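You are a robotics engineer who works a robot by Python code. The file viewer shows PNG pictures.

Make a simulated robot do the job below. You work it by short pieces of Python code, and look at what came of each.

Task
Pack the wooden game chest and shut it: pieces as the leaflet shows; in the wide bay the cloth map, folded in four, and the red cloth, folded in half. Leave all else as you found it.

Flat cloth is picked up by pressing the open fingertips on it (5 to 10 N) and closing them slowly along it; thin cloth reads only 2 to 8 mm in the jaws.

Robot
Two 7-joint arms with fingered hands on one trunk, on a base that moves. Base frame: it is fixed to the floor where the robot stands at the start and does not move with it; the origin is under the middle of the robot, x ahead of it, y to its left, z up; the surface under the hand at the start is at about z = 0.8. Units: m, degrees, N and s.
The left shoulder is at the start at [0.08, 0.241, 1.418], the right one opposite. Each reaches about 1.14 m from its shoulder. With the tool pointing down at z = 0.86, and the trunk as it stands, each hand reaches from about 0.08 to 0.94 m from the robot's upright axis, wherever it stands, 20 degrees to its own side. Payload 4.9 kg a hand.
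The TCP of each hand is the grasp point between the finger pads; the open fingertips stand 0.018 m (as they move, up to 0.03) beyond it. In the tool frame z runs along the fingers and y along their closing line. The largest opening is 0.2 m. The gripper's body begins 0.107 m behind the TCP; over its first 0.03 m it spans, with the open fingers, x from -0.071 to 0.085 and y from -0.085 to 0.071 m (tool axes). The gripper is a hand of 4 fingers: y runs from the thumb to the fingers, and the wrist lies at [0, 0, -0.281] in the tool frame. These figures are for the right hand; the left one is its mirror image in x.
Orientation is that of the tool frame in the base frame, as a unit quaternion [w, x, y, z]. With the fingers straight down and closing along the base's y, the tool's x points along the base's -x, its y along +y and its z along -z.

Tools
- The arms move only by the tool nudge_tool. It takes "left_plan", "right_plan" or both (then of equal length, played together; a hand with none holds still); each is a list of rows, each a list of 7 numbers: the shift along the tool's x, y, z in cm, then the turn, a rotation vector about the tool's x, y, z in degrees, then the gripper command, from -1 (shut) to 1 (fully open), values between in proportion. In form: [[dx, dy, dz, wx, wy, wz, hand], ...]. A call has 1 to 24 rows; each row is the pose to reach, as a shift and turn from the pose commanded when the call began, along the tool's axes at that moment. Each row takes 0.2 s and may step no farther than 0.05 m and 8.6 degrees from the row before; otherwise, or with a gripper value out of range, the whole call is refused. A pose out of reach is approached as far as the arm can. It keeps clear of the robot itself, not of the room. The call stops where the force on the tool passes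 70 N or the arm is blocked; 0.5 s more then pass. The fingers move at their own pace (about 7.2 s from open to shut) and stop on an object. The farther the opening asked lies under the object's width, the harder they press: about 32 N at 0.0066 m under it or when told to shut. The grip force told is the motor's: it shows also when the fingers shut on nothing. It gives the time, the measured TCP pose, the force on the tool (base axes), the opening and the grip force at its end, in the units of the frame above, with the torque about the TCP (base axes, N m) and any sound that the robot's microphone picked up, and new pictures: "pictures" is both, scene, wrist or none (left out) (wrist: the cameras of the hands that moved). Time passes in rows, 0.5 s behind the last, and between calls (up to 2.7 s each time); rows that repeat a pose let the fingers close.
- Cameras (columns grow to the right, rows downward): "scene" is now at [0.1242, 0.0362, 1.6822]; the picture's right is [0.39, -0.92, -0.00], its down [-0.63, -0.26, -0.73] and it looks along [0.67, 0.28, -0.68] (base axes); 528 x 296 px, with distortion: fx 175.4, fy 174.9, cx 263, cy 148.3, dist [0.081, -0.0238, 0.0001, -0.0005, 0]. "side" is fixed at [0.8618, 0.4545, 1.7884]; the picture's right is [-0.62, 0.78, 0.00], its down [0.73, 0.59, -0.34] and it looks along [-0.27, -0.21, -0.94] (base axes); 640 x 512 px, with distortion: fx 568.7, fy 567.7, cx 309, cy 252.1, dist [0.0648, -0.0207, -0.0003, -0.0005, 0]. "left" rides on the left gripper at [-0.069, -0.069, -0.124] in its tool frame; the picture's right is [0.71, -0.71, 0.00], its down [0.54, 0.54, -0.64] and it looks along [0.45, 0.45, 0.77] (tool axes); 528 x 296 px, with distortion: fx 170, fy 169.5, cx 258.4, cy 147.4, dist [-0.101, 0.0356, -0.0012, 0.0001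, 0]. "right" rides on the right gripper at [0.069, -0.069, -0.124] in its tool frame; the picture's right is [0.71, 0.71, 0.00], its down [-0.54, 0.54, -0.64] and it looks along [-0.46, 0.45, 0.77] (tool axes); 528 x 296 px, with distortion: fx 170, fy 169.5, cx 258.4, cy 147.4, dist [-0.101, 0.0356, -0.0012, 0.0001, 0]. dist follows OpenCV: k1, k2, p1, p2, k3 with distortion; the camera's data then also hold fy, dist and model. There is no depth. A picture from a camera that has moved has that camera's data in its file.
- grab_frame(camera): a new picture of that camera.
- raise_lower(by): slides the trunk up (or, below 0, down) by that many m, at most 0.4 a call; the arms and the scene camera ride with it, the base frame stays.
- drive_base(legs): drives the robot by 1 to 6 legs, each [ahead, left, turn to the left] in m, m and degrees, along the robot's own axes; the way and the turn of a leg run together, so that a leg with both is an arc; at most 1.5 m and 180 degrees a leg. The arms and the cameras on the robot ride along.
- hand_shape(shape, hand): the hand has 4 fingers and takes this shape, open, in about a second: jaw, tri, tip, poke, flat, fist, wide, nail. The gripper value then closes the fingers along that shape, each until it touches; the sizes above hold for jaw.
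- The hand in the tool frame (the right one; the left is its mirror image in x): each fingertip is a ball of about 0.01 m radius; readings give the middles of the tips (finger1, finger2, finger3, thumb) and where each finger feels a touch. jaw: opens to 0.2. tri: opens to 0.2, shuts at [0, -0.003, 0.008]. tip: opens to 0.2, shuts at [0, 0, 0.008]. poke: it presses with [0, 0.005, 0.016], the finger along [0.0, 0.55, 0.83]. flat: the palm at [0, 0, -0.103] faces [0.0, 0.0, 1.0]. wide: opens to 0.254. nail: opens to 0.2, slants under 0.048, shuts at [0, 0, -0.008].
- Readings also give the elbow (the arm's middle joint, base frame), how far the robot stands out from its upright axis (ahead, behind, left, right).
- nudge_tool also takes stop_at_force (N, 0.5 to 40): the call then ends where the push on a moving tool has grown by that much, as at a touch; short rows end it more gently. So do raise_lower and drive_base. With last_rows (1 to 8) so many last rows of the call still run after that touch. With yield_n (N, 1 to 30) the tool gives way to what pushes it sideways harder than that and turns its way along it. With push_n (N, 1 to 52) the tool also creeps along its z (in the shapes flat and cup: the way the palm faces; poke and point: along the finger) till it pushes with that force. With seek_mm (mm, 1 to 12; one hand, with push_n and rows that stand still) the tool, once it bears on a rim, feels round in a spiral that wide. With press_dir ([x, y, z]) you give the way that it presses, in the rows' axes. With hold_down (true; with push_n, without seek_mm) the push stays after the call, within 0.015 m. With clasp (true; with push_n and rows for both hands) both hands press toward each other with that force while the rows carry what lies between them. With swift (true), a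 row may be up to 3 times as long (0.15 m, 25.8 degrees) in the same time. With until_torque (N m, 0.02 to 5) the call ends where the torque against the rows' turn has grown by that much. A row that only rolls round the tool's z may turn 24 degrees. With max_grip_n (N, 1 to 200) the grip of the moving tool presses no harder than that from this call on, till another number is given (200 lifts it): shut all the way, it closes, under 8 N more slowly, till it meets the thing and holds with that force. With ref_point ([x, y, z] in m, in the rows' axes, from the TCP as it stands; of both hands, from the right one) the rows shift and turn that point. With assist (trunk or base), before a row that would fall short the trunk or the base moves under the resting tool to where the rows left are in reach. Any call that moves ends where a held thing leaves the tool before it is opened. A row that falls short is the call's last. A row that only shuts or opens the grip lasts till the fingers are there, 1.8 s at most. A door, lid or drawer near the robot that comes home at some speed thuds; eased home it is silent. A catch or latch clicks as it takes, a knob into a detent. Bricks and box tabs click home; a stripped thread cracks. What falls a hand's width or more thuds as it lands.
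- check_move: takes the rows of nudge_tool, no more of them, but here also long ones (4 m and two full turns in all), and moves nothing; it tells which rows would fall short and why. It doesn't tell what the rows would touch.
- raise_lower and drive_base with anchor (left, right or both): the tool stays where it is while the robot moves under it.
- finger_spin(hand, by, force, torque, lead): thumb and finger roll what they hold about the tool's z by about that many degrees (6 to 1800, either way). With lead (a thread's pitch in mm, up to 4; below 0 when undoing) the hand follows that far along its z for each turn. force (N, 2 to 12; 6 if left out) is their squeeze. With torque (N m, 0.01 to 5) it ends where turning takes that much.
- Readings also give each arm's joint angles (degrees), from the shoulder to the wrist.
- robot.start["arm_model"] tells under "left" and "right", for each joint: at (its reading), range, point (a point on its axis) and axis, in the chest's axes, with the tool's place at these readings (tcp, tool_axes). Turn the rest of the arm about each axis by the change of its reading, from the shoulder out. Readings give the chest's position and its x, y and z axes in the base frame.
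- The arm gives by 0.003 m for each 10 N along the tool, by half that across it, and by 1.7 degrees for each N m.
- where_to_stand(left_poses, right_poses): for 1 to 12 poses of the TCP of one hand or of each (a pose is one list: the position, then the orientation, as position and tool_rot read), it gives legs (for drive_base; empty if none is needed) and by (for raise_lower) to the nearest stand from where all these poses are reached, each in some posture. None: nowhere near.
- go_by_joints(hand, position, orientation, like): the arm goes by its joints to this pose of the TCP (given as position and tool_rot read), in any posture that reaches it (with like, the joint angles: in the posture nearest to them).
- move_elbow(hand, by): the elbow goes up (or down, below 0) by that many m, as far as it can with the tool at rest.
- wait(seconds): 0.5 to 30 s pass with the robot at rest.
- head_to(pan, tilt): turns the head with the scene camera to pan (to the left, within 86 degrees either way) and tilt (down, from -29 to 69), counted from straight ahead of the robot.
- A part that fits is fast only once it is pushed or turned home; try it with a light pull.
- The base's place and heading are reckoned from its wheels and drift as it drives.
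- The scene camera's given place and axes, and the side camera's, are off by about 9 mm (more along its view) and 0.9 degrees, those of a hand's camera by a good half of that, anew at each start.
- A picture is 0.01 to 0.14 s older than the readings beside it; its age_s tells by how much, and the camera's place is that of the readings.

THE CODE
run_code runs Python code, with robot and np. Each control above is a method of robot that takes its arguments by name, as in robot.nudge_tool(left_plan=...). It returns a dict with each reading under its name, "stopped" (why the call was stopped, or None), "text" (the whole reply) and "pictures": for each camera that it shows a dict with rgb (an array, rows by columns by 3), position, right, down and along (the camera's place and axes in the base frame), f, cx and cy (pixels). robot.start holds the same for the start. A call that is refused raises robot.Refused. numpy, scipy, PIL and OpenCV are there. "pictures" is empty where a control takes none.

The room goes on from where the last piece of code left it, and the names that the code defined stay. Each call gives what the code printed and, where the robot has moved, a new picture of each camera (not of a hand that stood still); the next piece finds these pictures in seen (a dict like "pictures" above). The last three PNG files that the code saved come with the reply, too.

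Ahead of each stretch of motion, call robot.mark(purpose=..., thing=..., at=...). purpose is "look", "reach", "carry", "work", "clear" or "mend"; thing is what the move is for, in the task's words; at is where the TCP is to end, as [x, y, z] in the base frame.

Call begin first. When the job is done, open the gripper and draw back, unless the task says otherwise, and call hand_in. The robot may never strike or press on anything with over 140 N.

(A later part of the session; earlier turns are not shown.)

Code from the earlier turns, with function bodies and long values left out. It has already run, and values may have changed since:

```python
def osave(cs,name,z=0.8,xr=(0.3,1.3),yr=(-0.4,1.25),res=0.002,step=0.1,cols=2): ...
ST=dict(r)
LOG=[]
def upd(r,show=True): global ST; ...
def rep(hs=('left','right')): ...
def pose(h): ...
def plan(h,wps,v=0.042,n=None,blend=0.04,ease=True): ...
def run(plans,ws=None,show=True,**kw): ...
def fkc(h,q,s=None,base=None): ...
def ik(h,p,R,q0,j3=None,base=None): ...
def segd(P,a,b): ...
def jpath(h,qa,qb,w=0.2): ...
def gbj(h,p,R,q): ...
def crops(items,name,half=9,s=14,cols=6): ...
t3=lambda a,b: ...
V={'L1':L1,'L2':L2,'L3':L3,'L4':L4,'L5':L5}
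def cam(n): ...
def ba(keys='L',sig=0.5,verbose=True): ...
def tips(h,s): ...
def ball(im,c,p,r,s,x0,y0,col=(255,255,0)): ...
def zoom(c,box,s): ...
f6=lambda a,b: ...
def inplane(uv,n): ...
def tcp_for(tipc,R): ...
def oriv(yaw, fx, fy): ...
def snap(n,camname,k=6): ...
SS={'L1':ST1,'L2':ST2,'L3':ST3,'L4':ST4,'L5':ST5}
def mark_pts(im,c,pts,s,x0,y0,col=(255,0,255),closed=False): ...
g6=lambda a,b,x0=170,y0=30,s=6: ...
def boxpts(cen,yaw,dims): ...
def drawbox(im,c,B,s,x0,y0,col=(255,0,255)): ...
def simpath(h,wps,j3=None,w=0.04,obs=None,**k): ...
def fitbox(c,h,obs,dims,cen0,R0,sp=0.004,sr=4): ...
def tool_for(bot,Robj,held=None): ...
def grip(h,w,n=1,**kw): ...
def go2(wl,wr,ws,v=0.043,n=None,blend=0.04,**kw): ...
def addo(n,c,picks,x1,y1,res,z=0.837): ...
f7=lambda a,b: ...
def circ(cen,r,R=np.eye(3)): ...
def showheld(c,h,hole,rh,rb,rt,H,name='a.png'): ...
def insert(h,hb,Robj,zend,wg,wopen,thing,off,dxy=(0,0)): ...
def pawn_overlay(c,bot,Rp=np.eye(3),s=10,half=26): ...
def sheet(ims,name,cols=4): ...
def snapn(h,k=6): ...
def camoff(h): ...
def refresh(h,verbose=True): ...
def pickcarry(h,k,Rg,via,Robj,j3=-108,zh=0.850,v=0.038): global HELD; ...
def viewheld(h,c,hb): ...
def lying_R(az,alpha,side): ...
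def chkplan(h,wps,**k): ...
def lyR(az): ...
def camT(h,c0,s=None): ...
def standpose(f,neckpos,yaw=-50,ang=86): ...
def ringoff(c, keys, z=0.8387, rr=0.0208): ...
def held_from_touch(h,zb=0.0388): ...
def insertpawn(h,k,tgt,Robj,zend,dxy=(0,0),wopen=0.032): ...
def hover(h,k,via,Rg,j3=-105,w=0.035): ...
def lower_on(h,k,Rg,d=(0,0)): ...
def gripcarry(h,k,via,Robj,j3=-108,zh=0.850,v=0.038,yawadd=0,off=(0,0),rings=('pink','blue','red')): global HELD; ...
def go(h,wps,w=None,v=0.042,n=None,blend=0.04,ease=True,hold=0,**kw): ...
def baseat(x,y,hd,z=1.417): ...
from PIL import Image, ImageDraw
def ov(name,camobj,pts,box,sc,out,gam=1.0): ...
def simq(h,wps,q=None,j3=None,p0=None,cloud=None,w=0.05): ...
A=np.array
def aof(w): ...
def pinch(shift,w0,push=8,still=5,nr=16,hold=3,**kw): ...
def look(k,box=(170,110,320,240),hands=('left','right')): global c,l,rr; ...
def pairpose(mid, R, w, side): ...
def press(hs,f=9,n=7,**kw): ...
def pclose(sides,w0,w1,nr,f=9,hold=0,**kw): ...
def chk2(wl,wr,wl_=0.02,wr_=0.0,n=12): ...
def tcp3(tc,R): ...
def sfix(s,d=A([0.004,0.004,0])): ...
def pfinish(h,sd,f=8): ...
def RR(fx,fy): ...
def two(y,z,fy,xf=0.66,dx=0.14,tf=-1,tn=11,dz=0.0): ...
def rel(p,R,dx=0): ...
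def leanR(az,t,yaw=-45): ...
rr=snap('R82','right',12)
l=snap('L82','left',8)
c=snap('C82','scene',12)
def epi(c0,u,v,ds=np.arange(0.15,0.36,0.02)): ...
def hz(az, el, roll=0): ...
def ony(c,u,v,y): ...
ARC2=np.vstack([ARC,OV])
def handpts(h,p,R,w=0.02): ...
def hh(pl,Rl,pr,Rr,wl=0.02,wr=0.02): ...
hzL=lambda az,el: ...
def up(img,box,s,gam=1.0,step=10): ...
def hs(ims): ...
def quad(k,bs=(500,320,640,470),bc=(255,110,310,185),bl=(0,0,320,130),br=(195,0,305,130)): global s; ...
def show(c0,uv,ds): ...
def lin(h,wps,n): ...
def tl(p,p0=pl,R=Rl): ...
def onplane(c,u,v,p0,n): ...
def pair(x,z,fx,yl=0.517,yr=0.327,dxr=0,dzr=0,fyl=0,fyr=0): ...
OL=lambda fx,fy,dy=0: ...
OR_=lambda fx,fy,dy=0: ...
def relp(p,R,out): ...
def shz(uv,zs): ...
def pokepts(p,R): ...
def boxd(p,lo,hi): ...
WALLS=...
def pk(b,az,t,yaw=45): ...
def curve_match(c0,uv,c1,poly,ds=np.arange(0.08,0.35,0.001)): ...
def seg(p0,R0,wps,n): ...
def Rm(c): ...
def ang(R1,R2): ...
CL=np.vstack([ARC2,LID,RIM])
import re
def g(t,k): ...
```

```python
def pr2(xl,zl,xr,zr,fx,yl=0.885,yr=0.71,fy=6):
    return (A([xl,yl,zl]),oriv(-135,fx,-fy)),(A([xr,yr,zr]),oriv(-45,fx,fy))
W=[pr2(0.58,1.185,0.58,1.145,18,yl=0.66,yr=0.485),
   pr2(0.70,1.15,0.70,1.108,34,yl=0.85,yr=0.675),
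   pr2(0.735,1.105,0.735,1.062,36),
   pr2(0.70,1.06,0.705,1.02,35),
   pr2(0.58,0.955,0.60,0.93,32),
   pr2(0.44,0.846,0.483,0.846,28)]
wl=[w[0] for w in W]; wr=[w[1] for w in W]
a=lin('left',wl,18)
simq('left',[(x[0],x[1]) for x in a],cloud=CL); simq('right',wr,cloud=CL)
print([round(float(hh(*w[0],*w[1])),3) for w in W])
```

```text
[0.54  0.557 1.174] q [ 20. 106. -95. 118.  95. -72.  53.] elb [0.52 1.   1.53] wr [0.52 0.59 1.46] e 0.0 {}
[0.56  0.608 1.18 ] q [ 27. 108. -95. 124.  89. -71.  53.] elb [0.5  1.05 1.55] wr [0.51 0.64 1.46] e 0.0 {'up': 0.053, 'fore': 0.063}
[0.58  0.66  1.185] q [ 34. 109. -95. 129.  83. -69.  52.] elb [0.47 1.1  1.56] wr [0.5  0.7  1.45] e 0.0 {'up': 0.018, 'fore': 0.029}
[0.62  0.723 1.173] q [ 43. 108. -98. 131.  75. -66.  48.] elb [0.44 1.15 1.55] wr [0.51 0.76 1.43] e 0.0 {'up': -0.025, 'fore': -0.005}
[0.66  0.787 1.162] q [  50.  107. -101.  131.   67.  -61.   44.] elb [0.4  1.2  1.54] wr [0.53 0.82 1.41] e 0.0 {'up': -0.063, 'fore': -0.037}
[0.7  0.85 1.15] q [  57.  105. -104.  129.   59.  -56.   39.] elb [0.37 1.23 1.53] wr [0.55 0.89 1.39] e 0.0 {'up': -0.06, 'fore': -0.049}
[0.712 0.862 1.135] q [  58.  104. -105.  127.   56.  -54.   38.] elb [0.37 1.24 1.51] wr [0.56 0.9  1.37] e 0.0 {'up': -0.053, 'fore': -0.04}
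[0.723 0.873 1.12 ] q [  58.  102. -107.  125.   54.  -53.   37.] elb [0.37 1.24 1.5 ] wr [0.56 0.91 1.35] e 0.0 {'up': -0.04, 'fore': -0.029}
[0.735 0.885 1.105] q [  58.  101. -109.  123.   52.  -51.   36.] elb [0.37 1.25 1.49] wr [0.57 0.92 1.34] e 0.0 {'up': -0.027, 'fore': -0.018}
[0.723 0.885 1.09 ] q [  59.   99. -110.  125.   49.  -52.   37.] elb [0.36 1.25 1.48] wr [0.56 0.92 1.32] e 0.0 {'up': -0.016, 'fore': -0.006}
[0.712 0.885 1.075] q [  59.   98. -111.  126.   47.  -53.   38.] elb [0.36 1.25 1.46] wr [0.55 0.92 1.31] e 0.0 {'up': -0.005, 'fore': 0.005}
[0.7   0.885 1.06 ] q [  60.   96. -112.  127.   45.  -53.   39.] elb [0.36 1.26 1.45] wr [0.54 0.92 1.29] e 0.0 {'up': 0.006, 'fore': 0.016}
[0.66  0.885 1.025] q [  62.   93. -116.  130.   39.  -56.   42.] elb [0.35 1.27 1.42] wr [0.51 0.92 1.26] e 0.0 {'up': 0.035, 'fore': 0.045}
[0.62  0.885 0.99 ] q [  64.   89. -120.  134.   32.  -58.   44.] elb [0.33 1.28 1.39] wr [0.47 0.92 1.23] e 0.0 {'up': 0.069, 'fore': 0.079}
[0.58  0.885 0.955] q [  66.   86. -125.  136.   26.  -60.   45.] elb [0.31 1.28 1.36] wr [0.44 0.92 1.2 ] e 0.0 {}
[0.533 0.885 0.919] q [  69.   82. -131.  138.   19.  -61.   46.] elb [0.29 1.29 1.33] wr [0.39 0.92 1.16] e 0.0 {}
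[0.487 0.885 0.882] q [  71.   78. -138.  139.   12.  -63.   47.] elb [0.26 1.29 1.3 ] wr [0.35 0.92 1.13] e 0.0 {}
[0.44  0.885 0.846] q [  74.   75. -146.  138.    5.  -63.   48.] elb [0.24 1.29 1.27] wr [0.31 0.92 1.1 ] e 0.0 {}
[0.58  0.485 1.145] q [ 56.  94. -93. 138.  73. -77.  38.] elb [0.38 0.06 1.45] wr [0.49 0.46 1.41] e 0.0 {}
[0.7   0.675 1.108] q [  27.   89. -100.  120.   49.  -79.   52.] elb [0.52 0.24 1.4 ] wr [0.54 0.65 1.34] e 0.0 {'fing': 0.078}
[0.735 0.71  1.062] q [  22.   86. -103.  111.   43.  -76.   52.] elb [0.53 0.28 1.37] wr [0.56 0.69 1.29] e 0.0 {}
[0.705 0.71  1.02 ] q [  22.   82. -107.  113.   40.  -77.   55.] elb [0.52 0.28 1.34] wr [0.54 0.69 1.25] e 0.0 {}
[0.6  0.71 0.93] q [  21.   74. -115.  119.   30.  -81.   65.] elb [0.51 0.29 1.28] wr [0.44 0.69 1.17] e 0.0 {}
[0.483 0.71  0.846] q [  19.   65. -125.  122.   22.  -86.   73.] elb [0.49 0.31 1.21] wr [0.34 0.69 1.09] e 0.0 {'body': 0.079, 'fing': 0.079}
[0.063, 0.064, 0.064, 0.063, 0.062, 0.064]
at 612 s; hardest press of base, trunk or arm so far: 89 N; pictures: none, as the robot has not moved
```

```python
print([ (j['range']) for j in robot.start['arm_model']['left']['joints']] if 'joints' in robot.start['arm_model']['left'] else robot.start['arm_model']['left'])
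print(ARC2.min(0),ARC2.max(0))
def pr3(xl,zl,xr,zr,fx,fyl,yl=0.875,yr=0.70,fyr=6,yawl=-135,fxl=None):
    return (A([xl,yl,zl]),oriv(yawl,fx if fxl is None else fxl,fyl)),(A([xr,yr,zr]),oriv(-45,fx,fyr))
W=[pr3(0.54,1.18,0.54,1.14,15,-35,yl=0.56,yr=0.385,fxl=25),
   pr3(0.64,1.16,0.64,1.12,30,-38,yl=0.78,yr=0.605,fxl=45),
   pr3(0.72,1.105,0.72,1.062,36,-30,fxl=50),
   pr3(0.57,0.955,0.59,0.93,32,-15,fxl=40),
   pr3(0.43,0.846,0.473,0.846,28,-6)]
wl=[w[0] for w in W]; wr=[w[1] for w in W]
a=lin('left',wl,15)
simq('left',[(x[0],x[1]) for x in a],cloud=CL)
```

```text
{'at': [-18.48, 96.61, 89.1, 103.05, -96.36, -89.32, 5.32], 'range': [[-107.0, 107.0], [-66.0, 124.0], [-147.0, 147.0], [2.0, 147.0], [-164.0, 164.0], [-115.0, 115.0], [-172.0, 172.0]], 'point': [[0.0718, 0.2405, 0.1109], [0.0724, 0.2405, 0.0006], [0.1987, 0.1983, 0.0167], [0.5064, 0.1389, 0.055], [0.5598, 0.2666, 0.0587], [0.5863, 0.546, 0.0559], [0.5871, 0.5461, -0.014]], 'axis': [[-0.0054, -0.0003, 1.0], [-0.317, -0.9484, -0.002], [-0.9415, 0.315, -0.1201], [-0.1195, 0.0212, 0.9926], [-0.0944, -0.9955, 0.0099], [0.9955, -0.0943, 0.0103], [-0.0104, -0.001, 0.9999]], 'slides': [False, False, False, False, False, False, False], 'tcp': [0.5892, 0.5463, -0.2247], 'tool_axes': [[-0.9999, 0.0016, -0.0104], [0.0016, 1.0, 0.001], [0.0104, 0.001, -0.9999]]}
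[0.36 1.15 0.7 ] [1.15 1.8  1.9 ]
[0.527 0.524 1.173] q [ 22. 103. -94. 122.  88. -65.  55.] elb [0.52 1.01 1.51] wr [0.49 0.61 1.44] e 0.0 {'up': 0.074}
[0.533 0.542 1.176] q [ 30. 100. -94. 131.  72. -59.  58.] elb [0.5  1.08 1.49] wr [0.47 0.67 1.42] e 0.0 {'up': 0.009, 'fore': 0.019}
[0.54 0.56 1.18] q [ 39.  94. -96. 138.  55. -53.  59.] elb [0.47 1.14 1.44] wr [0.45 0.73 1.39] e 0.0 {'up': -0.013, 'fore': -0.003}
[0.573 0.633 1.173] q [  51.   93. -100.  140.   49.  -46.   51.] elb [0.41 1.21 1.44] wr [0.46 0.81 1.37] e 0.0 {'up': 0.007, 'fore': 0.017}
[0.607 0.707 1.167] q [  62.   94. -104.  139.   45.  -35.   41.] elb [0.35 1.27 1.44] wr [0.47 0.88 1.35] e 0.0 {'up': 0.019, 'fore': 0.029}
[0.64 0.78 1.16] q [  71.   95. -109.  135.   42.  -23.   33.] elb [0.29 1.3  1.45] wr [0.49 0.96 1.32] e 0.0 {'up': 0.041, 'fore': 0.048}
[0.667 0.812 1.142] q [  71.   95. -110.  132.   40.  -21.   31.] elb [0.28 1.3  1.44] wr [0.5  0.98 1.3 ] e 0.0 {'up': 0.051, 'fore': 0.058}
[0.693 0.843 1.123] q [  72.   93. -112.  128.   38.  -20.   30.] elb [0.28 1.3  1.43] wr [0.52 1.   1.28] e 0.0 {'up': 0.06, 'fore': 0.068}
[0.72  0.875 1.105] q [  72.   92. -113.  123.   36.  -19.   28.] elb [0.27 1.31 1.42] wr [0.54 1.02 1.27] e 0.0 {'up': 0.071, 'fore': 0.079}
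[0.67  0.875 1.055] q [  75.   86. -116.  129.   29.  -31.   29.] elb [0.25 1.31 1.37] wr [0.49 1.   1.23] e 0.0 {}
[0.62  0.875 1.005] q [  78.   81. -121.  134.   23.  -41.   31.] elb [0.23 1.31 1.32] wr [0.44 0.98 1.2 ] e 0.0 {}
[0.57  0.875 0.955] q [  80.   75. -127.  137.   16.  -50.   33.] elb [0.21 1.31 1.28] wr [0.4  0.95 1.17] e 0.0 {}
[0.523 0.875 0.919] q [  81.   73. -133.  139.   13.  -56.   34.] elb [0.2  1.3  1.26] wr [0.37 0.94 1.15] e 0.0 {}
[0.477 0.875 0.882] q [  82.   70. -138.  139.    9.  -61.   35.] elb [0.18 1.29 1.24] wr [0.33 0.93 1.12] e 0.0 {}
[0.43  0.875 0.846] q [  83.   68. -145.  139.    6.  -66.   36.] elb [0.17 1.29 1.22] wr [0.3  0.91 1.1 ] e 0.0 {}
at 612 s; hardest press of base, trunk or arm so far: 89 N; pictures: none, as the robot has not moved
```

```python
q0=np.array(ST['left_joint angles']); p,R=pose('left')
qs={}
q=q0
for j3 in range(-92,-50,5):
    q,e=ik('left',p,R,q,j3); qs[j3]=q
    print(j3,q.round(0),fkc('left',q)[2][3].round(2),round(e,3))
W=[pr3(0.56,1.18,0.56,1.14,15,-15,yl=0.62,yr=0.445),
   pr3(0.66,1.155,0.66,1.113,30,-18,yl=0.82,yr=0.645),
   pr3(0.72,1.105,0.72,1.062,36,-14),
   pr3(0.57,0.955,0.59,0.93,32,-10),
   pr3(0.43,0.846,0.473,0.846,28,-6)]
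wl=[w[0] for w in W]; wr=[w[1] for w in W]
a=lin('left',wl,15)
simq('left',[(x[0],x[1]) for x in a],q=qs[-67],cloud=CL)
```

```text
-92 [ 14.  99. -92. 112.  97. -79.  53.] [0.54 0.95 1.48] 0.0
-87 [ 14.  92. -87. 112.  92. -86.  53.] [0.54 0.96 1.43] 0.0
-82 [ 13.  85. -82. 112.  88. -93.  53.] [0.54 0.95 1.39] 0.0
-77 [  12.   79.  -77.  112.   84. -100.   53.] [0.54 0.94 1.34] 0.0
-72 [  10.   73.  -72.  112.   80. -106.   52.] [0.53 0.93 1.3 ] 0.0
-67 [   8.   68.  -67.  112.   75. -112.   50.] [0.52 0.91 1.26] 0.0
-62 [   7.   65.  -64.  112.   73. -115.   49.] [0.52 0.9  1.25] 0.009
-57 [   7.   65.  -64.  112.   73. -115.   49.] [0.52 0.9  1.25] 0.03
-52 [   7.   65.  -64.  112.   73. -115.   49.] [0.52 0.9  1.25] 0.05
[0.533 0.544 1.173] q [  15.   67.  -68.  119.   72. -111.   48.] elb [0.51 0.96 1.25] wr [0.51 0.59 1.45] e 0.0 {}
[0.547 0.582 1.176] q [  22.   65.  -68.  125.   68. -109.   44.] elb [0.5  1.01 1.24] wr [0.5  0.65 1.45] e 0.0 {}
[0.56 0.62 1.18] q [  29.   63.  -69.  130.   65. -107.   40.] elb [0.47 1.05 1.23] wr [0.49 0.7  1.44] e 0.0 {}
[0.593 0.687 1.172] q [  40.   61.  -71.  132.   61. -103.   29.] elb [0.43 1.12 1.21] wr [0.51 0.77 1.43] e 0.0 {}
[0.627 0.753 1.163] q [ 51.  59. -72. 133.  58. -98.  18.] elb [0.38 1.17 1.2 ] wr [0.52 0.84 1.41] e 0.0 {}
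[0.66  0.82  1.155] q [ 61.  56. -74. 131.  57. -91.   6.] elb [0.32 1.2  1.18] wr [0.53 0.91 1.39] e 0.0 {}
[0.68  0.838 1.138] q [ 63.  55. -76. 129.  54. -88.   2.] elb [0.31 1.2  1.17] wr [0.54 0.93 1.37] e 0.0 {}
[0.7   0.857 1.122] q [ 64.  54. -78. 127.  50. -85.  -1.] elb [0.3  1.21 1.16] wr [0.55 0.94 1.35] e 0.0 {}
[0.72  0.875 1.105] q [ 66.  53. -79. 124.  47. -82.  -4.] elb [0.29 1.21 1.16] wr [0.56 0.95 1.33] e 0.0 {}
[0.67  0.875 1.055] q [ 73.  49. -88. 130.  42. -83.  -4.] elb [0.24 1.2  1.12] wr [0.52 0.94 1.28] e 0.0 {}
[0.62  0.875 1.005] q [  82.   46. -100.  134.   36.  -82.   -4.] elb [0.18 1.2  1.1 ] wr [0.47 0.94 1.24] e 0.0 {}
[0.57  0.875 0.955] q [  92.   46. -113.  136.   29.  -78.   -2.] elb [0.13 1.2  1.09] wr [0.43 0.93 1.19] e 0.0 {}
[0.523 0.875 0.919] q [  98.   47. -124.  138.   23.  -76.    0.] elb [0.09 1.21 1.1 ] wr [0.39 0.92 1.16] e 0.0 {}
[0.477 0.875 0.882] q [ 104.   50. -135.  139.   17.  -73.    3.] elb [0.05 1.21 1.11] wr [0.34 0.92 1.13] e 0.0 {}
[0.43  0.875 0.846] q [ 107.   53. -145.  139.   10.  -70.    7.] elb [0.03 1.22 1.12] wr [0.3  0.91 1.1 ] e 0.0 {}
at 612 s; hardest press of base, trunk or arm so far: 89 N; pictures: none, as the robot has not moved
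```

```python
W=[pr3(0.56,1.19,0.56,1.147,15,-10,yl=0.62,yr=0.445),
   pr3(0.68,1.155,0.68,1.113,28,-12,yl=0.83,yr=0.655),
   pr3(0.745,1.108,0.745,1.065,32,-10,yl=0.885,yr=0.71),
   pr3(0.60,0.96,0.62,0.935,28,-8,yl=0.885,yr=0.71),
   pr3(0.45,0.846,0.493,0.846,22,-6,yl=0.885,yr=0.71)]
wl=[w[0] for w in W]; wr=[w[1] for w in W]
a=lin('left',wl,15)
simq('left',[(x[0],x[1]) for x in a],q=qs[-77],cloud=CL); simq('right',wr,cloud=CL)
```

```text
[0.533 0.544 1.176] q [ 17.  79. -77. 118.  81. -99.  52.] elb [0.53 0.99 1.34] wr [0.51 0.59 1.46] e 0.0 {}
[0.547 0.582 1.183] q [ 23.  80. -77. 123.  77. -99.  50.] elb [0.52 1.03 1.35] wr [0.5  0.63 1.46] e 0.0 {}
[0.56 0.62 1.19] q [ 30.  80. -77. 128.  74. -97.  48.] elb [0.5  1.07 1.34] wr [0.49 0.68 1.46] e 0.0 {'up': 0.074}
[0.6   0.69  1.178] q [ 40.  78. -79. 130.  69. -94.  38.] elb [0.46 1.14 1.33] wr [0.51 0.75 1.44] e 0.0 {}
[0.64  0.76  1.167] q [ 51.  76. -81. 130.  65. -88.  28.] elb [0.41 1.2  1.32] wr [0.53 0.82 1.42] e 0.0 {}
[0.68  0.83  1.155] q [ 60.  74. -83. 128.  62. -82.  16.] elb [0.35 1.24 1.3 ] wr [0.55 0.9  1.4 ] e 0.0 {}
[0.702 0.848 1.139] q [ 61.  73. -84. 125.  60. -79.  13.] elb [0.34 1.25 1.29] wr [0.57 0.91 1.38] e 0.0 {}
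[0.723 0.867 1.124] q [ 62.  72. -86. 122.  58. -77.  10.] elb [0.34 1.25 1.28] wr [0.59 0.93 1.37] e 0.0 {}
[0.745 0.885 1.108] q [ 62.  71. -87. 119.  56. -74.   7.] elb [0.33 1.25 1.28] wr [0.6  0.94 1.35] e 0.0 {}
[0.697 0.885 1.059] q [ 67.  68. -93. 124.  50. -74.  10.] elb [0.3  1.26 1.25] wr [0.56 0.94 1.3 ] e 0.0 {}
[0.648 0.885 1.009] q [  72.   65. -101.  129.   44.  -74.   12.] elb [0.26 1.26 1.22] wr [0.52 0.93 1.26] e 0.0 {}
[0.6   0.885 0.96 ] q [  77.   62. -110.  132.   38.  -73.   13.] elb [0.22 1.26 1.2 ] wr [0.47 0.93 1.21] e 0.0 {}
[0.55  0.885 0.922] q [  82.   61. -118.  134.   32.  -73.   14.] elb [0.19 1.26 1.18] wr [0.43 0.93 1.18] e 0.0 {}
[0.5   0.885 0.884] q [  87.   60. -127.  136.   27.  -72.   16.] elb [0.16 1.27 1.17] wr [0.39 0.92 1.14] e 0.0 {}
[0.45  0.885 0.846] q [  91.   60. -135.  137.   21.  -70.   18.] elb [0.12 1.26 1.17] wr [0.35 0.92 1.11] e 0.0 {}
[0.56  0.445 1.147] q [ 63.  95. -92. 139.  78. -76.  32.] elb [0.34 0.03 1.45] wr [0.48 0.42 1.42] e 0.0 {}
[0.68  0.655 1.113] q [ 30.  90. -98. 121.  57. -79.  49.] elb [0.51 0.22 1.41] wr [0.54 0.63 1.36] e 0.0 {}
[0.745 0.71  1.065] q [  22.   86. -102.  108.   50.  -74.   48.] elb [0.53 0.28 1.38] wr [0.59 0.69 1.3 ] e 0.0 {}
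[0.62  0.71  0.935] q [  22.   76. -113.  116.   37.  -78.   60.] elb [0.51 0.29 1.29] wr [0.48 0.69 1.18] e 0.0 {}
[0.493 0.71  0.846] q [  21.   67. -122.  120.   30.  -81.   69.] elb [0.49 0.3  1.22] wr [0.38 0.69 1.11] e 0.0 {}
at 612 s; hardest press of base, trunk or arm so far: 89 N; pictures: none, as the robot has not moved
```

```python
robot.mark(purpose='mend',thing='red cloth',at=W[2][1][0].tolist())
r=robot.move_elbow(hand='left',by=-0.17); upd(r,False); rep(('left',))
a=plan('left',wl[:3],n=20); b=plan('right',wr[:3],n=20)
print([round(float(np.linalg.norm(x[0]-y[0])),3) for x,y in zip(a,b)])
qq=simq('left',[(x[0],x[1]) for x in a[2::3]],cloud=CL)
```

```text
t 613.5 stopped: None base [0.0233, 0.6558, 0.2] chest [0.0274, 0.6507, 1.4158]
left [0.52, 0.5053, 1.1687] [0.048, 0.923, 0.381, -0.02] F [0.8, -2.0, 1.0] w 0.0213 g 25.2 q [11.1, 81.0, -78.6, 112.6, 84.7, -97.9, 54.8] elb [0.544, 0.94, 1.354]
[0.175, 0.176, 0.177, 0.178, 0.18, 0.181, 0.181, 0.18, 0.18, 0.18, 0.18, 0.18, 0.181, 0.181, 0.181, 0.18, 0.18, 0.18, 0.18, 0.18]
[0.54  0.564 1.18 ] q [ 21.  81. -78. 121.  80. -97.  51.] elb [0.53 1.01 1.36] wr [0.51 0.61 1.46] e 0.0 {}
[0.568 0.633 1.187] q [ 32.  81. -79. 129.  74. -95.  47.] elb [0.5  1.09 1.36] wr [0.5  0.69 1.46] e 0.0 {'up': 0.071}
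[0.604 0.697 1.177] q [ 42.  80. -81. 130.  69. -91.  38.] elb [0.46 1.16 1.34] wr [0.52 0.76 1.44] e 0.0 {}
[0.641 0.762 1.166] q [ 51.  78. -82. 130.  66. -86.  28.] elb [0.41 1.21 1.33] wr [0.53 0.82 1.42] e 0.0 {}
[0.68  0.825 1.152] q [ 59.  76. -84. 127.  62. -80.  18.] elb [0.36 1.24 1.31] wr [0.56 0.89 1.4 ] e 0.0 {}
[0.728 0.871 1.12 ] q [ 62.  74. -88. 121.  58. -74.  11.] elb [0.34 1.25 1.3 ] wr [0.59 0.93 1.36] e 0.0 {}
at 614 s; hardest press of base, trunk or arm so far: 89 N; pictures: scene, side
```

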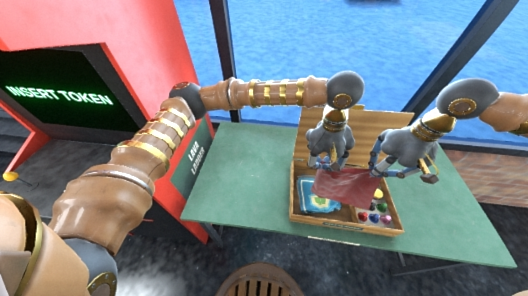

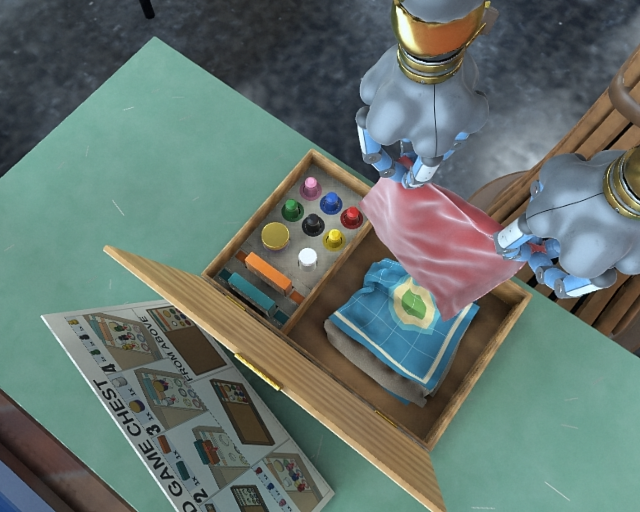

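```python
W[1]=pr3(0.68,1.172,0.68,1.13,28,-12,yl=0.84,yr=0.665)
W[2]=pr3(0.745,1.115,0.745,1.072,32,-10,yl=0.885,yr=0.71)
wl=[w[0] for w in W]; wr=[w[1] for w in W]
a=plan('left',wl[:3],n=22); b=plan('right',wr[:3],n=22)
print(max(round(float(np.linalg.norm(x[0]-y[0])),3) for x,y in zip(a,b)))
r=run({'left':a,'right':b},{'left':0.0,'right':0.0})
look(122,box=(170,80,330,230))
S8=sfix(snap('S122','side',2)); L8,R8,C8=l,rr,c
```

```text
0.18
t 619.2 stopped: None base [0.0233, 0.6558, 0.2] chest [0.0285, 0.6554, 1.4154]
left [0.7436, 0.8859, 1.1161] [0.183, 0.894, 0.344, 0.221] F [-1.5, -1.5, 0.3] w 0.0213 g 25.1 q [62.4, 73.1, -87.7, 121.3, 55.4, -74.4, 10.4] elb [0.337, 1.255, 1.287]
right [0.7458, 0.7098, 1.0698] [0.235, 0.352, 0.894, 0.147] F [1.0, 0.5, 0.9] w 0.0 g 24.9 q [22.5, 88.0, -102.0, 108.7, 51.2, -73.7, 47.8] elb [0.5299, 0.279, 1.391]
at 620 s; hardest press of base, trunk or arm so far: 89 N; pictures: scene, right, left, side, a.png, b.png
```

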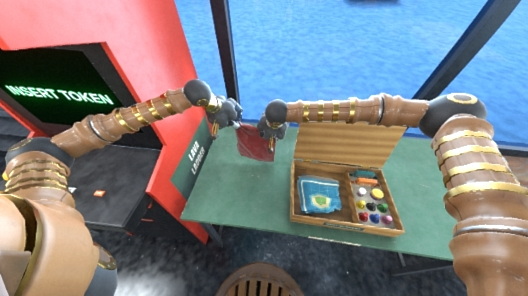

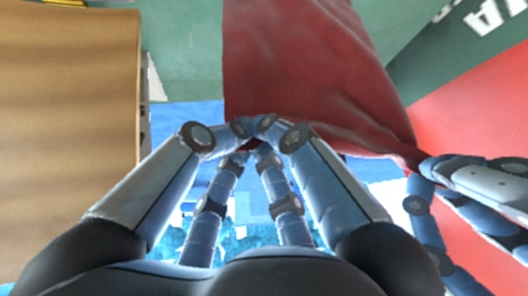

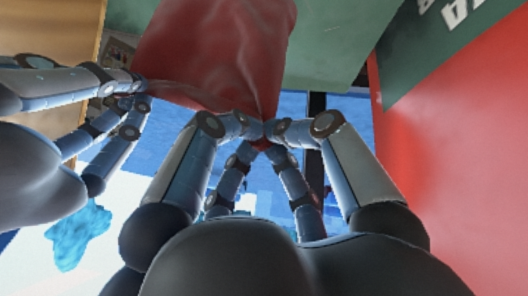

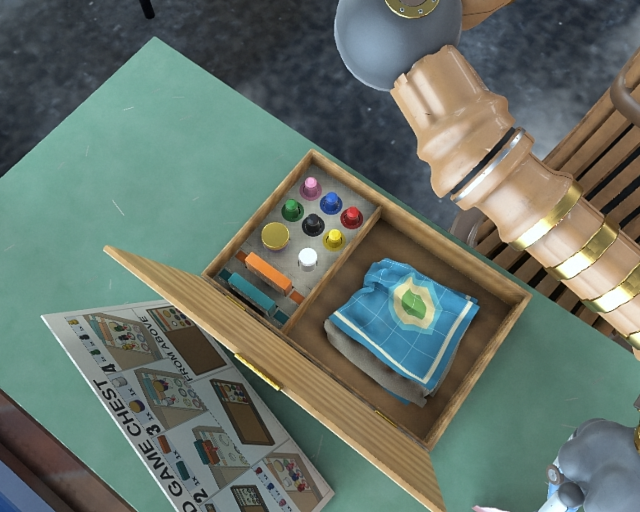

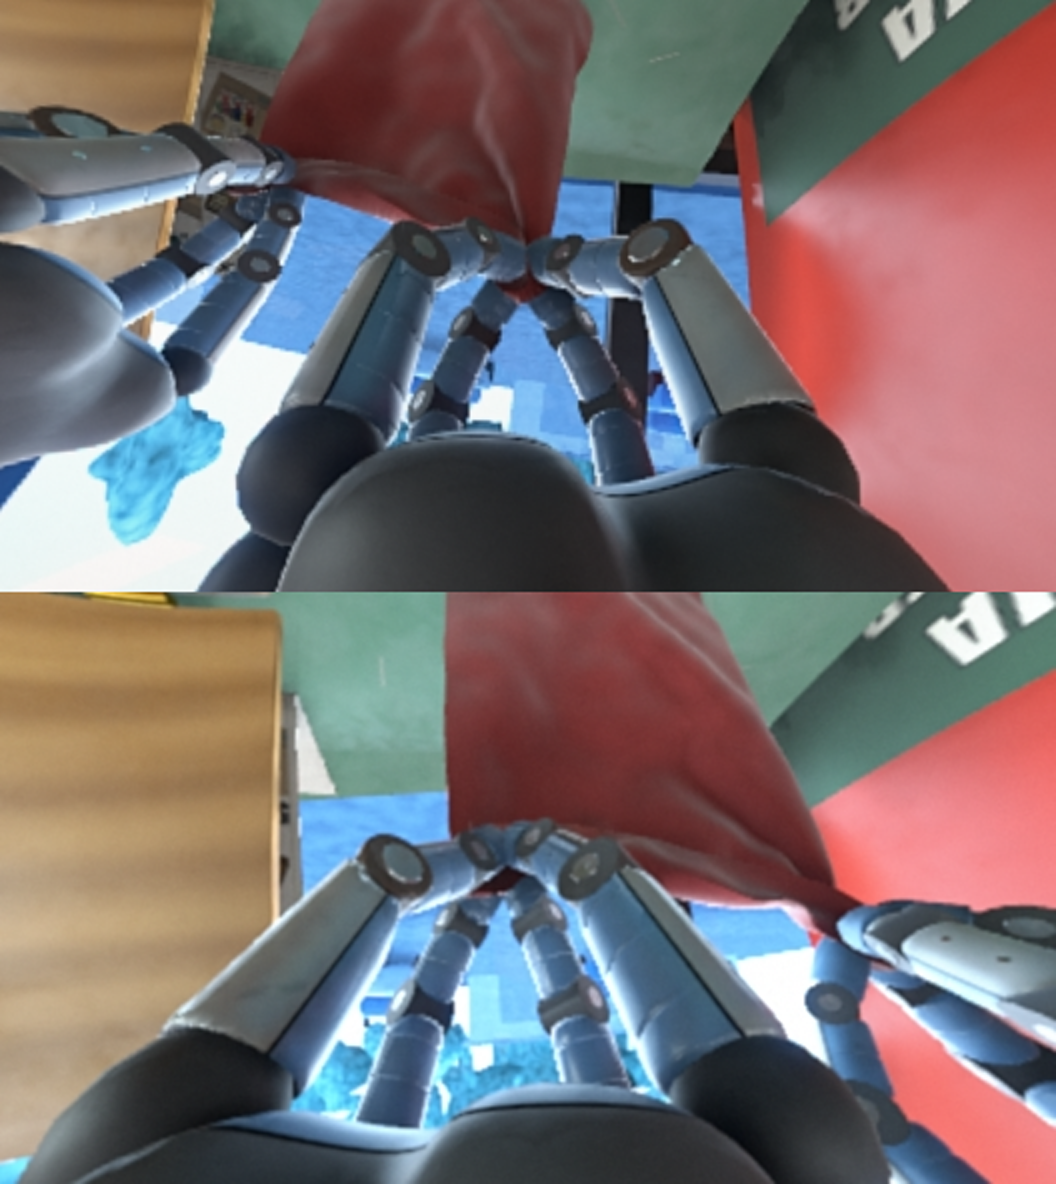

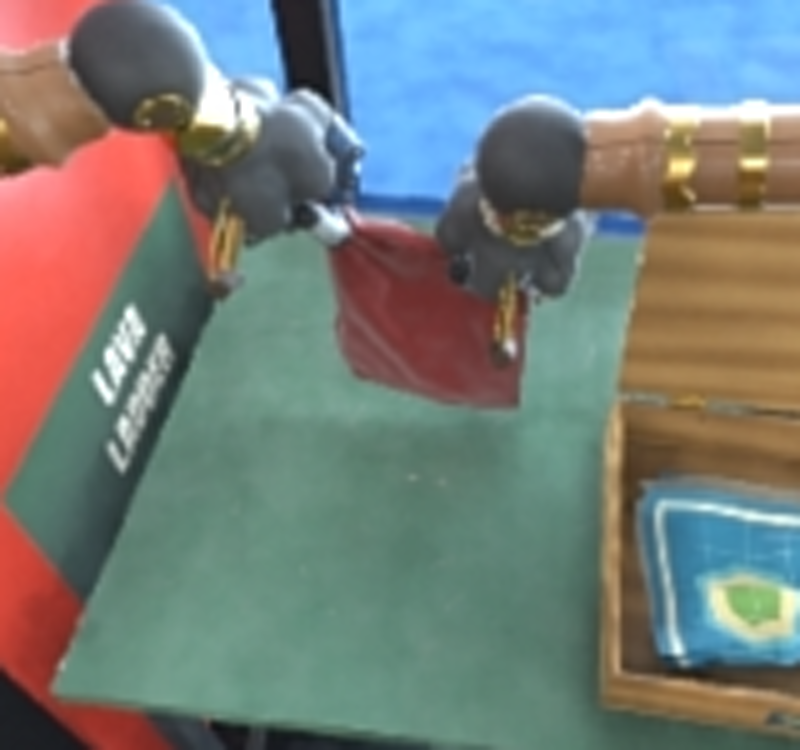

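```python
W2=[pr3(0.715,1.085,0.715,1.042,30,-9,yl=0.885,yr=0.71),
    pr3(0.585,0.955,0.60,0.925,27,-8,yl=0.887,yr=0.71),
    pr3(0.47,0.862,0.51,0.855,23,-6,yl=0.888,yr=0.71),
    pr3(0.435,0.842,0.478,0.842,20,-5,yl=0.888,yr=0.71)]
wl=[w[0] for w in W2]; wr=[w[1] for w in W2]
robot.mark(purpose='mend',thing='red cloth',at=wr[-1][0].tolist())
a=plan('left',wl,n=20); b=plan('right',wr,n=20)
print(max(round(float(np.linalg.norm(x[0]-y[0])),3) for x,y in zip(a,b)))
qq=simq('left',wl,cloud=CL)
r=run({'left':a,'right':b},{'left':0.0,'right':0.0})
look(123,box=(170,110,330,250))
S8=sfix(snap('S123','side',2)); L8,R8,C8=l,rr,c
osave([C8,S8],'c.png',z=0.803,xr=(0.36,0.84),yr=(0.56,1.04),res=0.0008,step=0.05)
```

```text
0.183
[0.715 0.885 1.085] q [ 64.  72. -91. 122.  54. -75.  11.] elb [0.33 1.26 1.27] wr [0.58 0.94 1.33] e 0.0 {}
[0.585 0.887 0.955] q [  78.   64. -112.  133.   38.  -73.   15.] elb [0.22 1.27 1.2 ] wr [0.46 0.93 1.21] e 0.0 {}
[0.47  0.888 0.862] q [  88.   61. -132.  137.   23.  -71.   19.] elb [0.15 1.27 1.18] wr [0.36 0.92 1.12] e 0.0 {}
[0.435 0.888 0.842] q [  89.   61. -137.  137.   21.  -72.   20.] elb [0.14 1.27 1.17] wr [0.34 0.92 1.11] e 0.0 {}
t 624.2 stopped: None base [0.0233, 0.6558, 0.2] chest [0.026, 0.6556, 1.4152]
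left [0.4346, 0.8876, 0.8427] [0.103, 0.911, 0.373, 0.142] F [0.2, -1.3, -0.2] w 0.0213 g 25.6 q [88.8, 60.4, -137.7, 137.9, 19.5, -73.8, 21.7] elb [0.138, 1.268, 1.168]
right [0.4785, 0.7116, 0.8419] [0.142, 0.37, 0.911, 0.117] F [1.0, -1.0, 0.2] w 0.0 g 25.3 q [21.8, 66.7, -122.5, 121.4, 30.7, -79.6, 69.3] elb [0.488, 0.296, 1.218]
at 624 s; hardest press of base, trunk or arm so far: 89 N; pictures: scene, right, left, side, a.png, b.png, c.png
```

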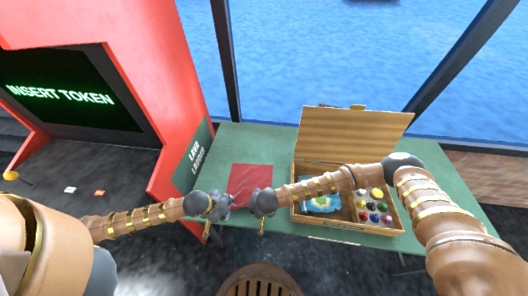

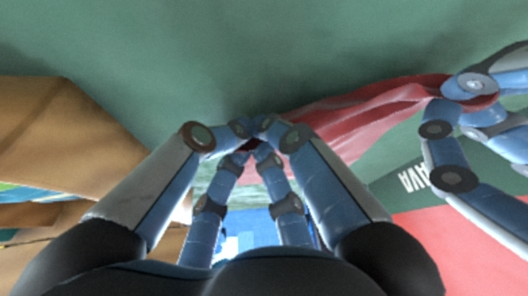

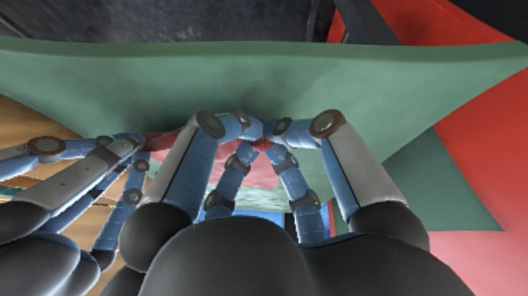

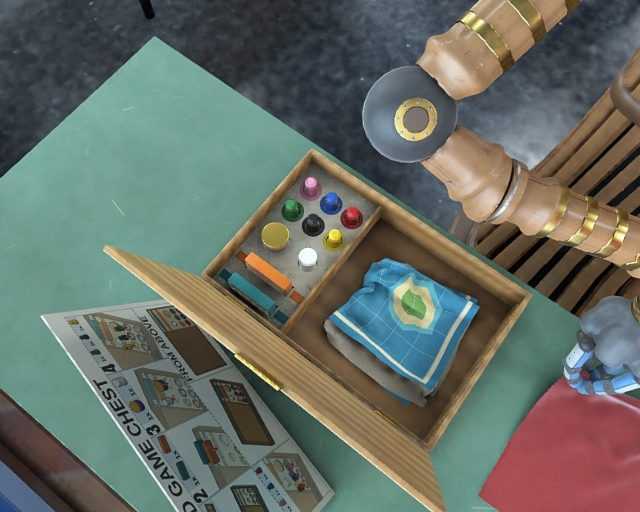

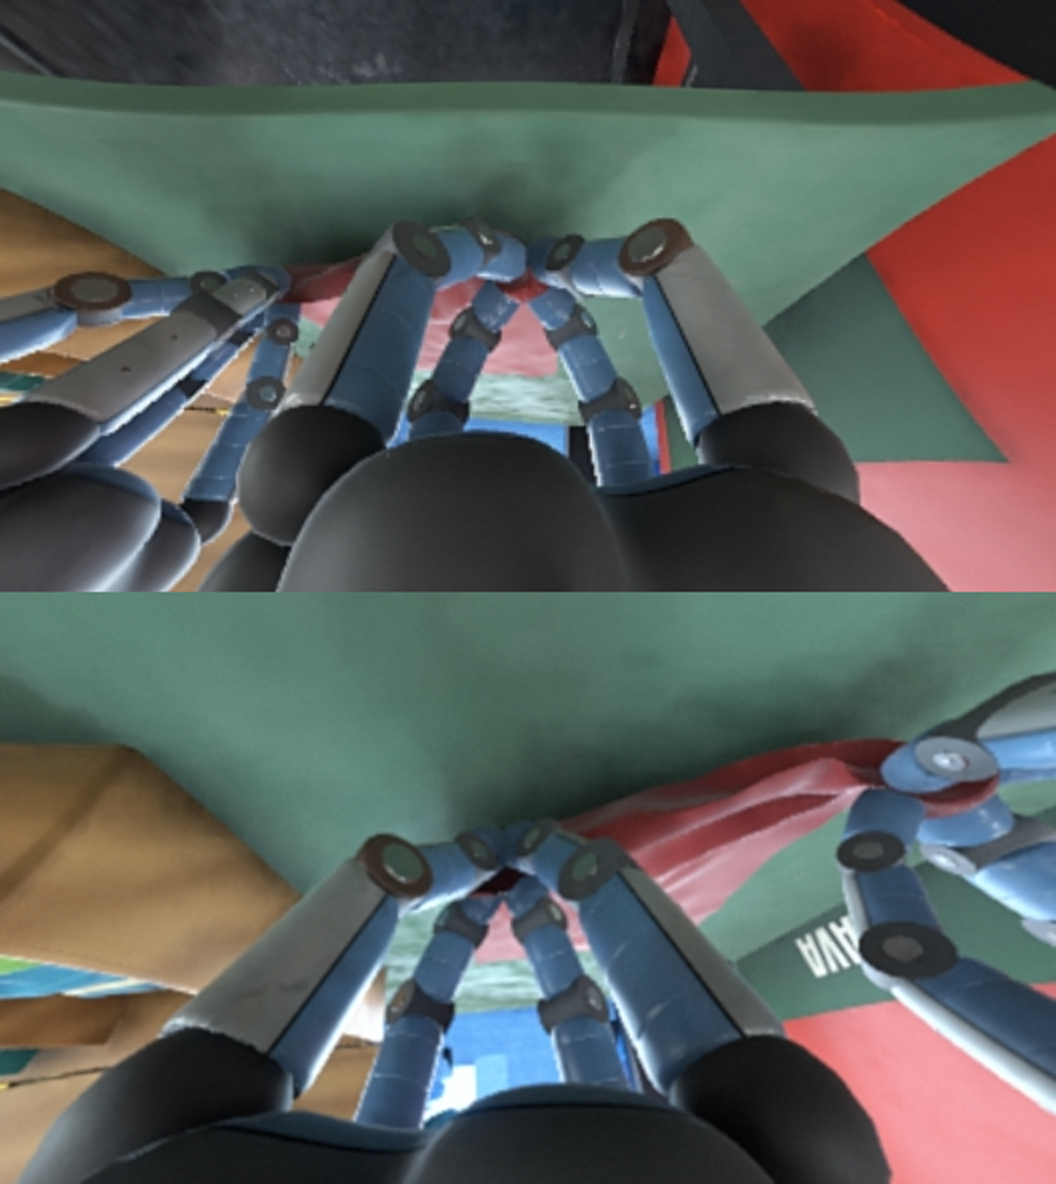

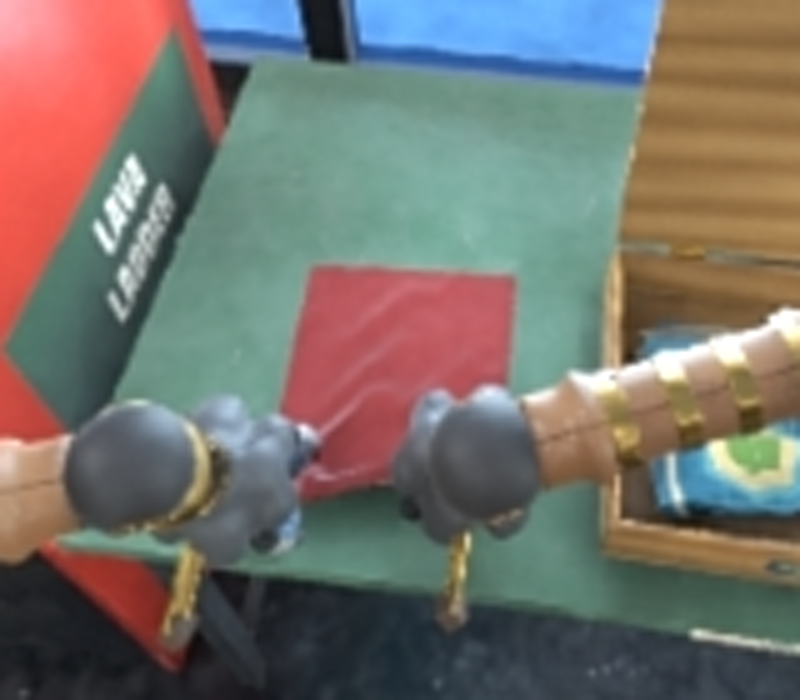

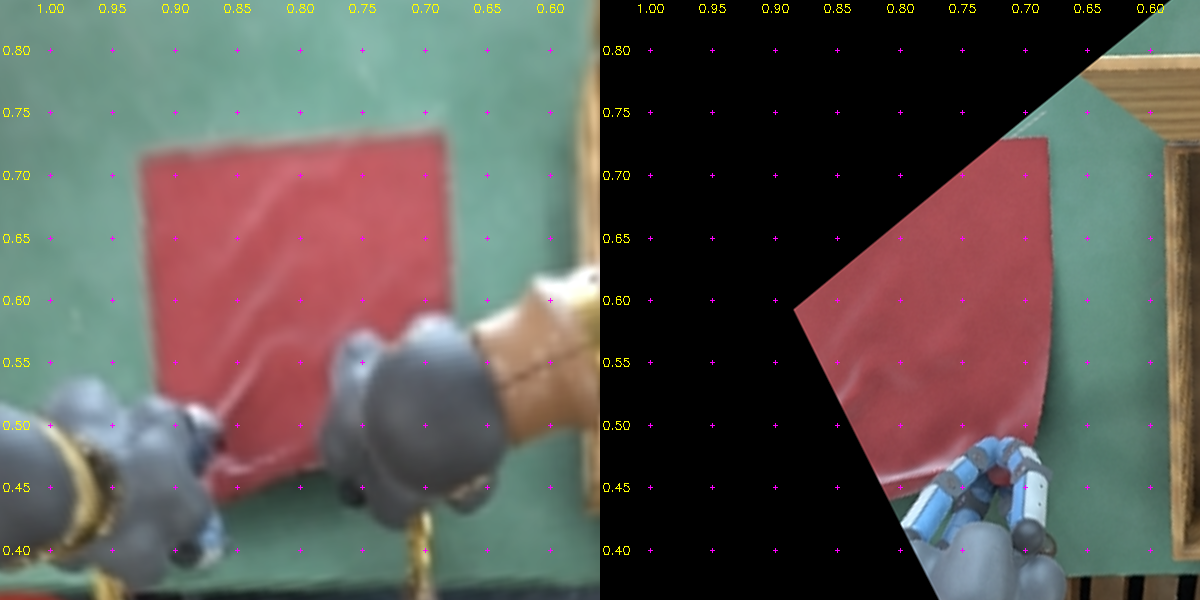

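```python
pl,Rl=pose('left'); prr,Rr=pose('right')
HL=(A([0.562,0.935,0.885]),oriv(-138,0,0)); HR=(A([0.575,0.668,0.885]),oriv(-48,0,0))
robot.mark(purpose='mend',thing='red cloth',at=HR[0].tolist())
a=[(pl,Rl,0)]*6+seg(pl,Rl,[(pl+A([-0.018,0,0.03]),Rl),(pl+A([0.0,0.01,0.075]),oriv(-135,14,-3)),HL],16)
b=[(prr,Rr,0)]*6+seg(prr,Rr,[(prr+A([-0.022,0,0.028]),Rr),(prr+A([-0.005,-0.01,0.075]),oriv(-45,14,3)),HR],16)
simq('left',[HL],cloud=CL); simq('right',[HR],cloud=CL)
r=run({'left':a,'right':b},{'left':0.095,'right':0.095})
look(124,box=(170,110,330,250))
S8=sfix(snap('S124','side',2)); L8,R8,C8=l,rr,c
osave([C8,S8,L8,R8],'c.png',z=0.803,xr=(0.36,0.80),yr=(0.58,1.02),res=0.0007,step=0.05)
```

```text
[0.562 0.935 0.885] q [  66.   67. -108.  115.   61.  -85.    6.] elb [0.3  1.25 1.23] wr [0.57 0.94 1.17] e 0.0 {}
[0.575 0.668 0.885] q [  24.   73. -108.  105.   68.  -78.   44.] elb [0.5  0.28 1.27] wr [0.57 0.67 1.17] e 0.0 {'fing': 0.049}
t 630.0 stopped: None base [0.0233, 0.6558, 0.2] chest [0.0275, 0.6555, 1.4156]
left [0.562, 0.9343, 0.8852] [0.001, 0.934, 0.357, 0.001] F [0.4, -1.0, 0.4] w 0.095 g 0.1 q [67.6, 64.9, -108.4, 117.4, 59.0, -86.3, 6.8] elb [0.291, 1.249, 1.214]
right [0.5749, 0.6675, 0.8847] [-0.001, 0.407, 0.914, -0.002] F [-0.6, 0.1, 0.7] w 0.0968 g 0.1 q [24.6, 73.2, -108.7, 105.3, 68.3, -77.3, 43.8] elb [0.503, 0.271, 1.274]
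at 630 s; hardest press of base, trunk or arm so far: 89 N; pictures: scene, right, left, side, a.png, b.png, c.png
```

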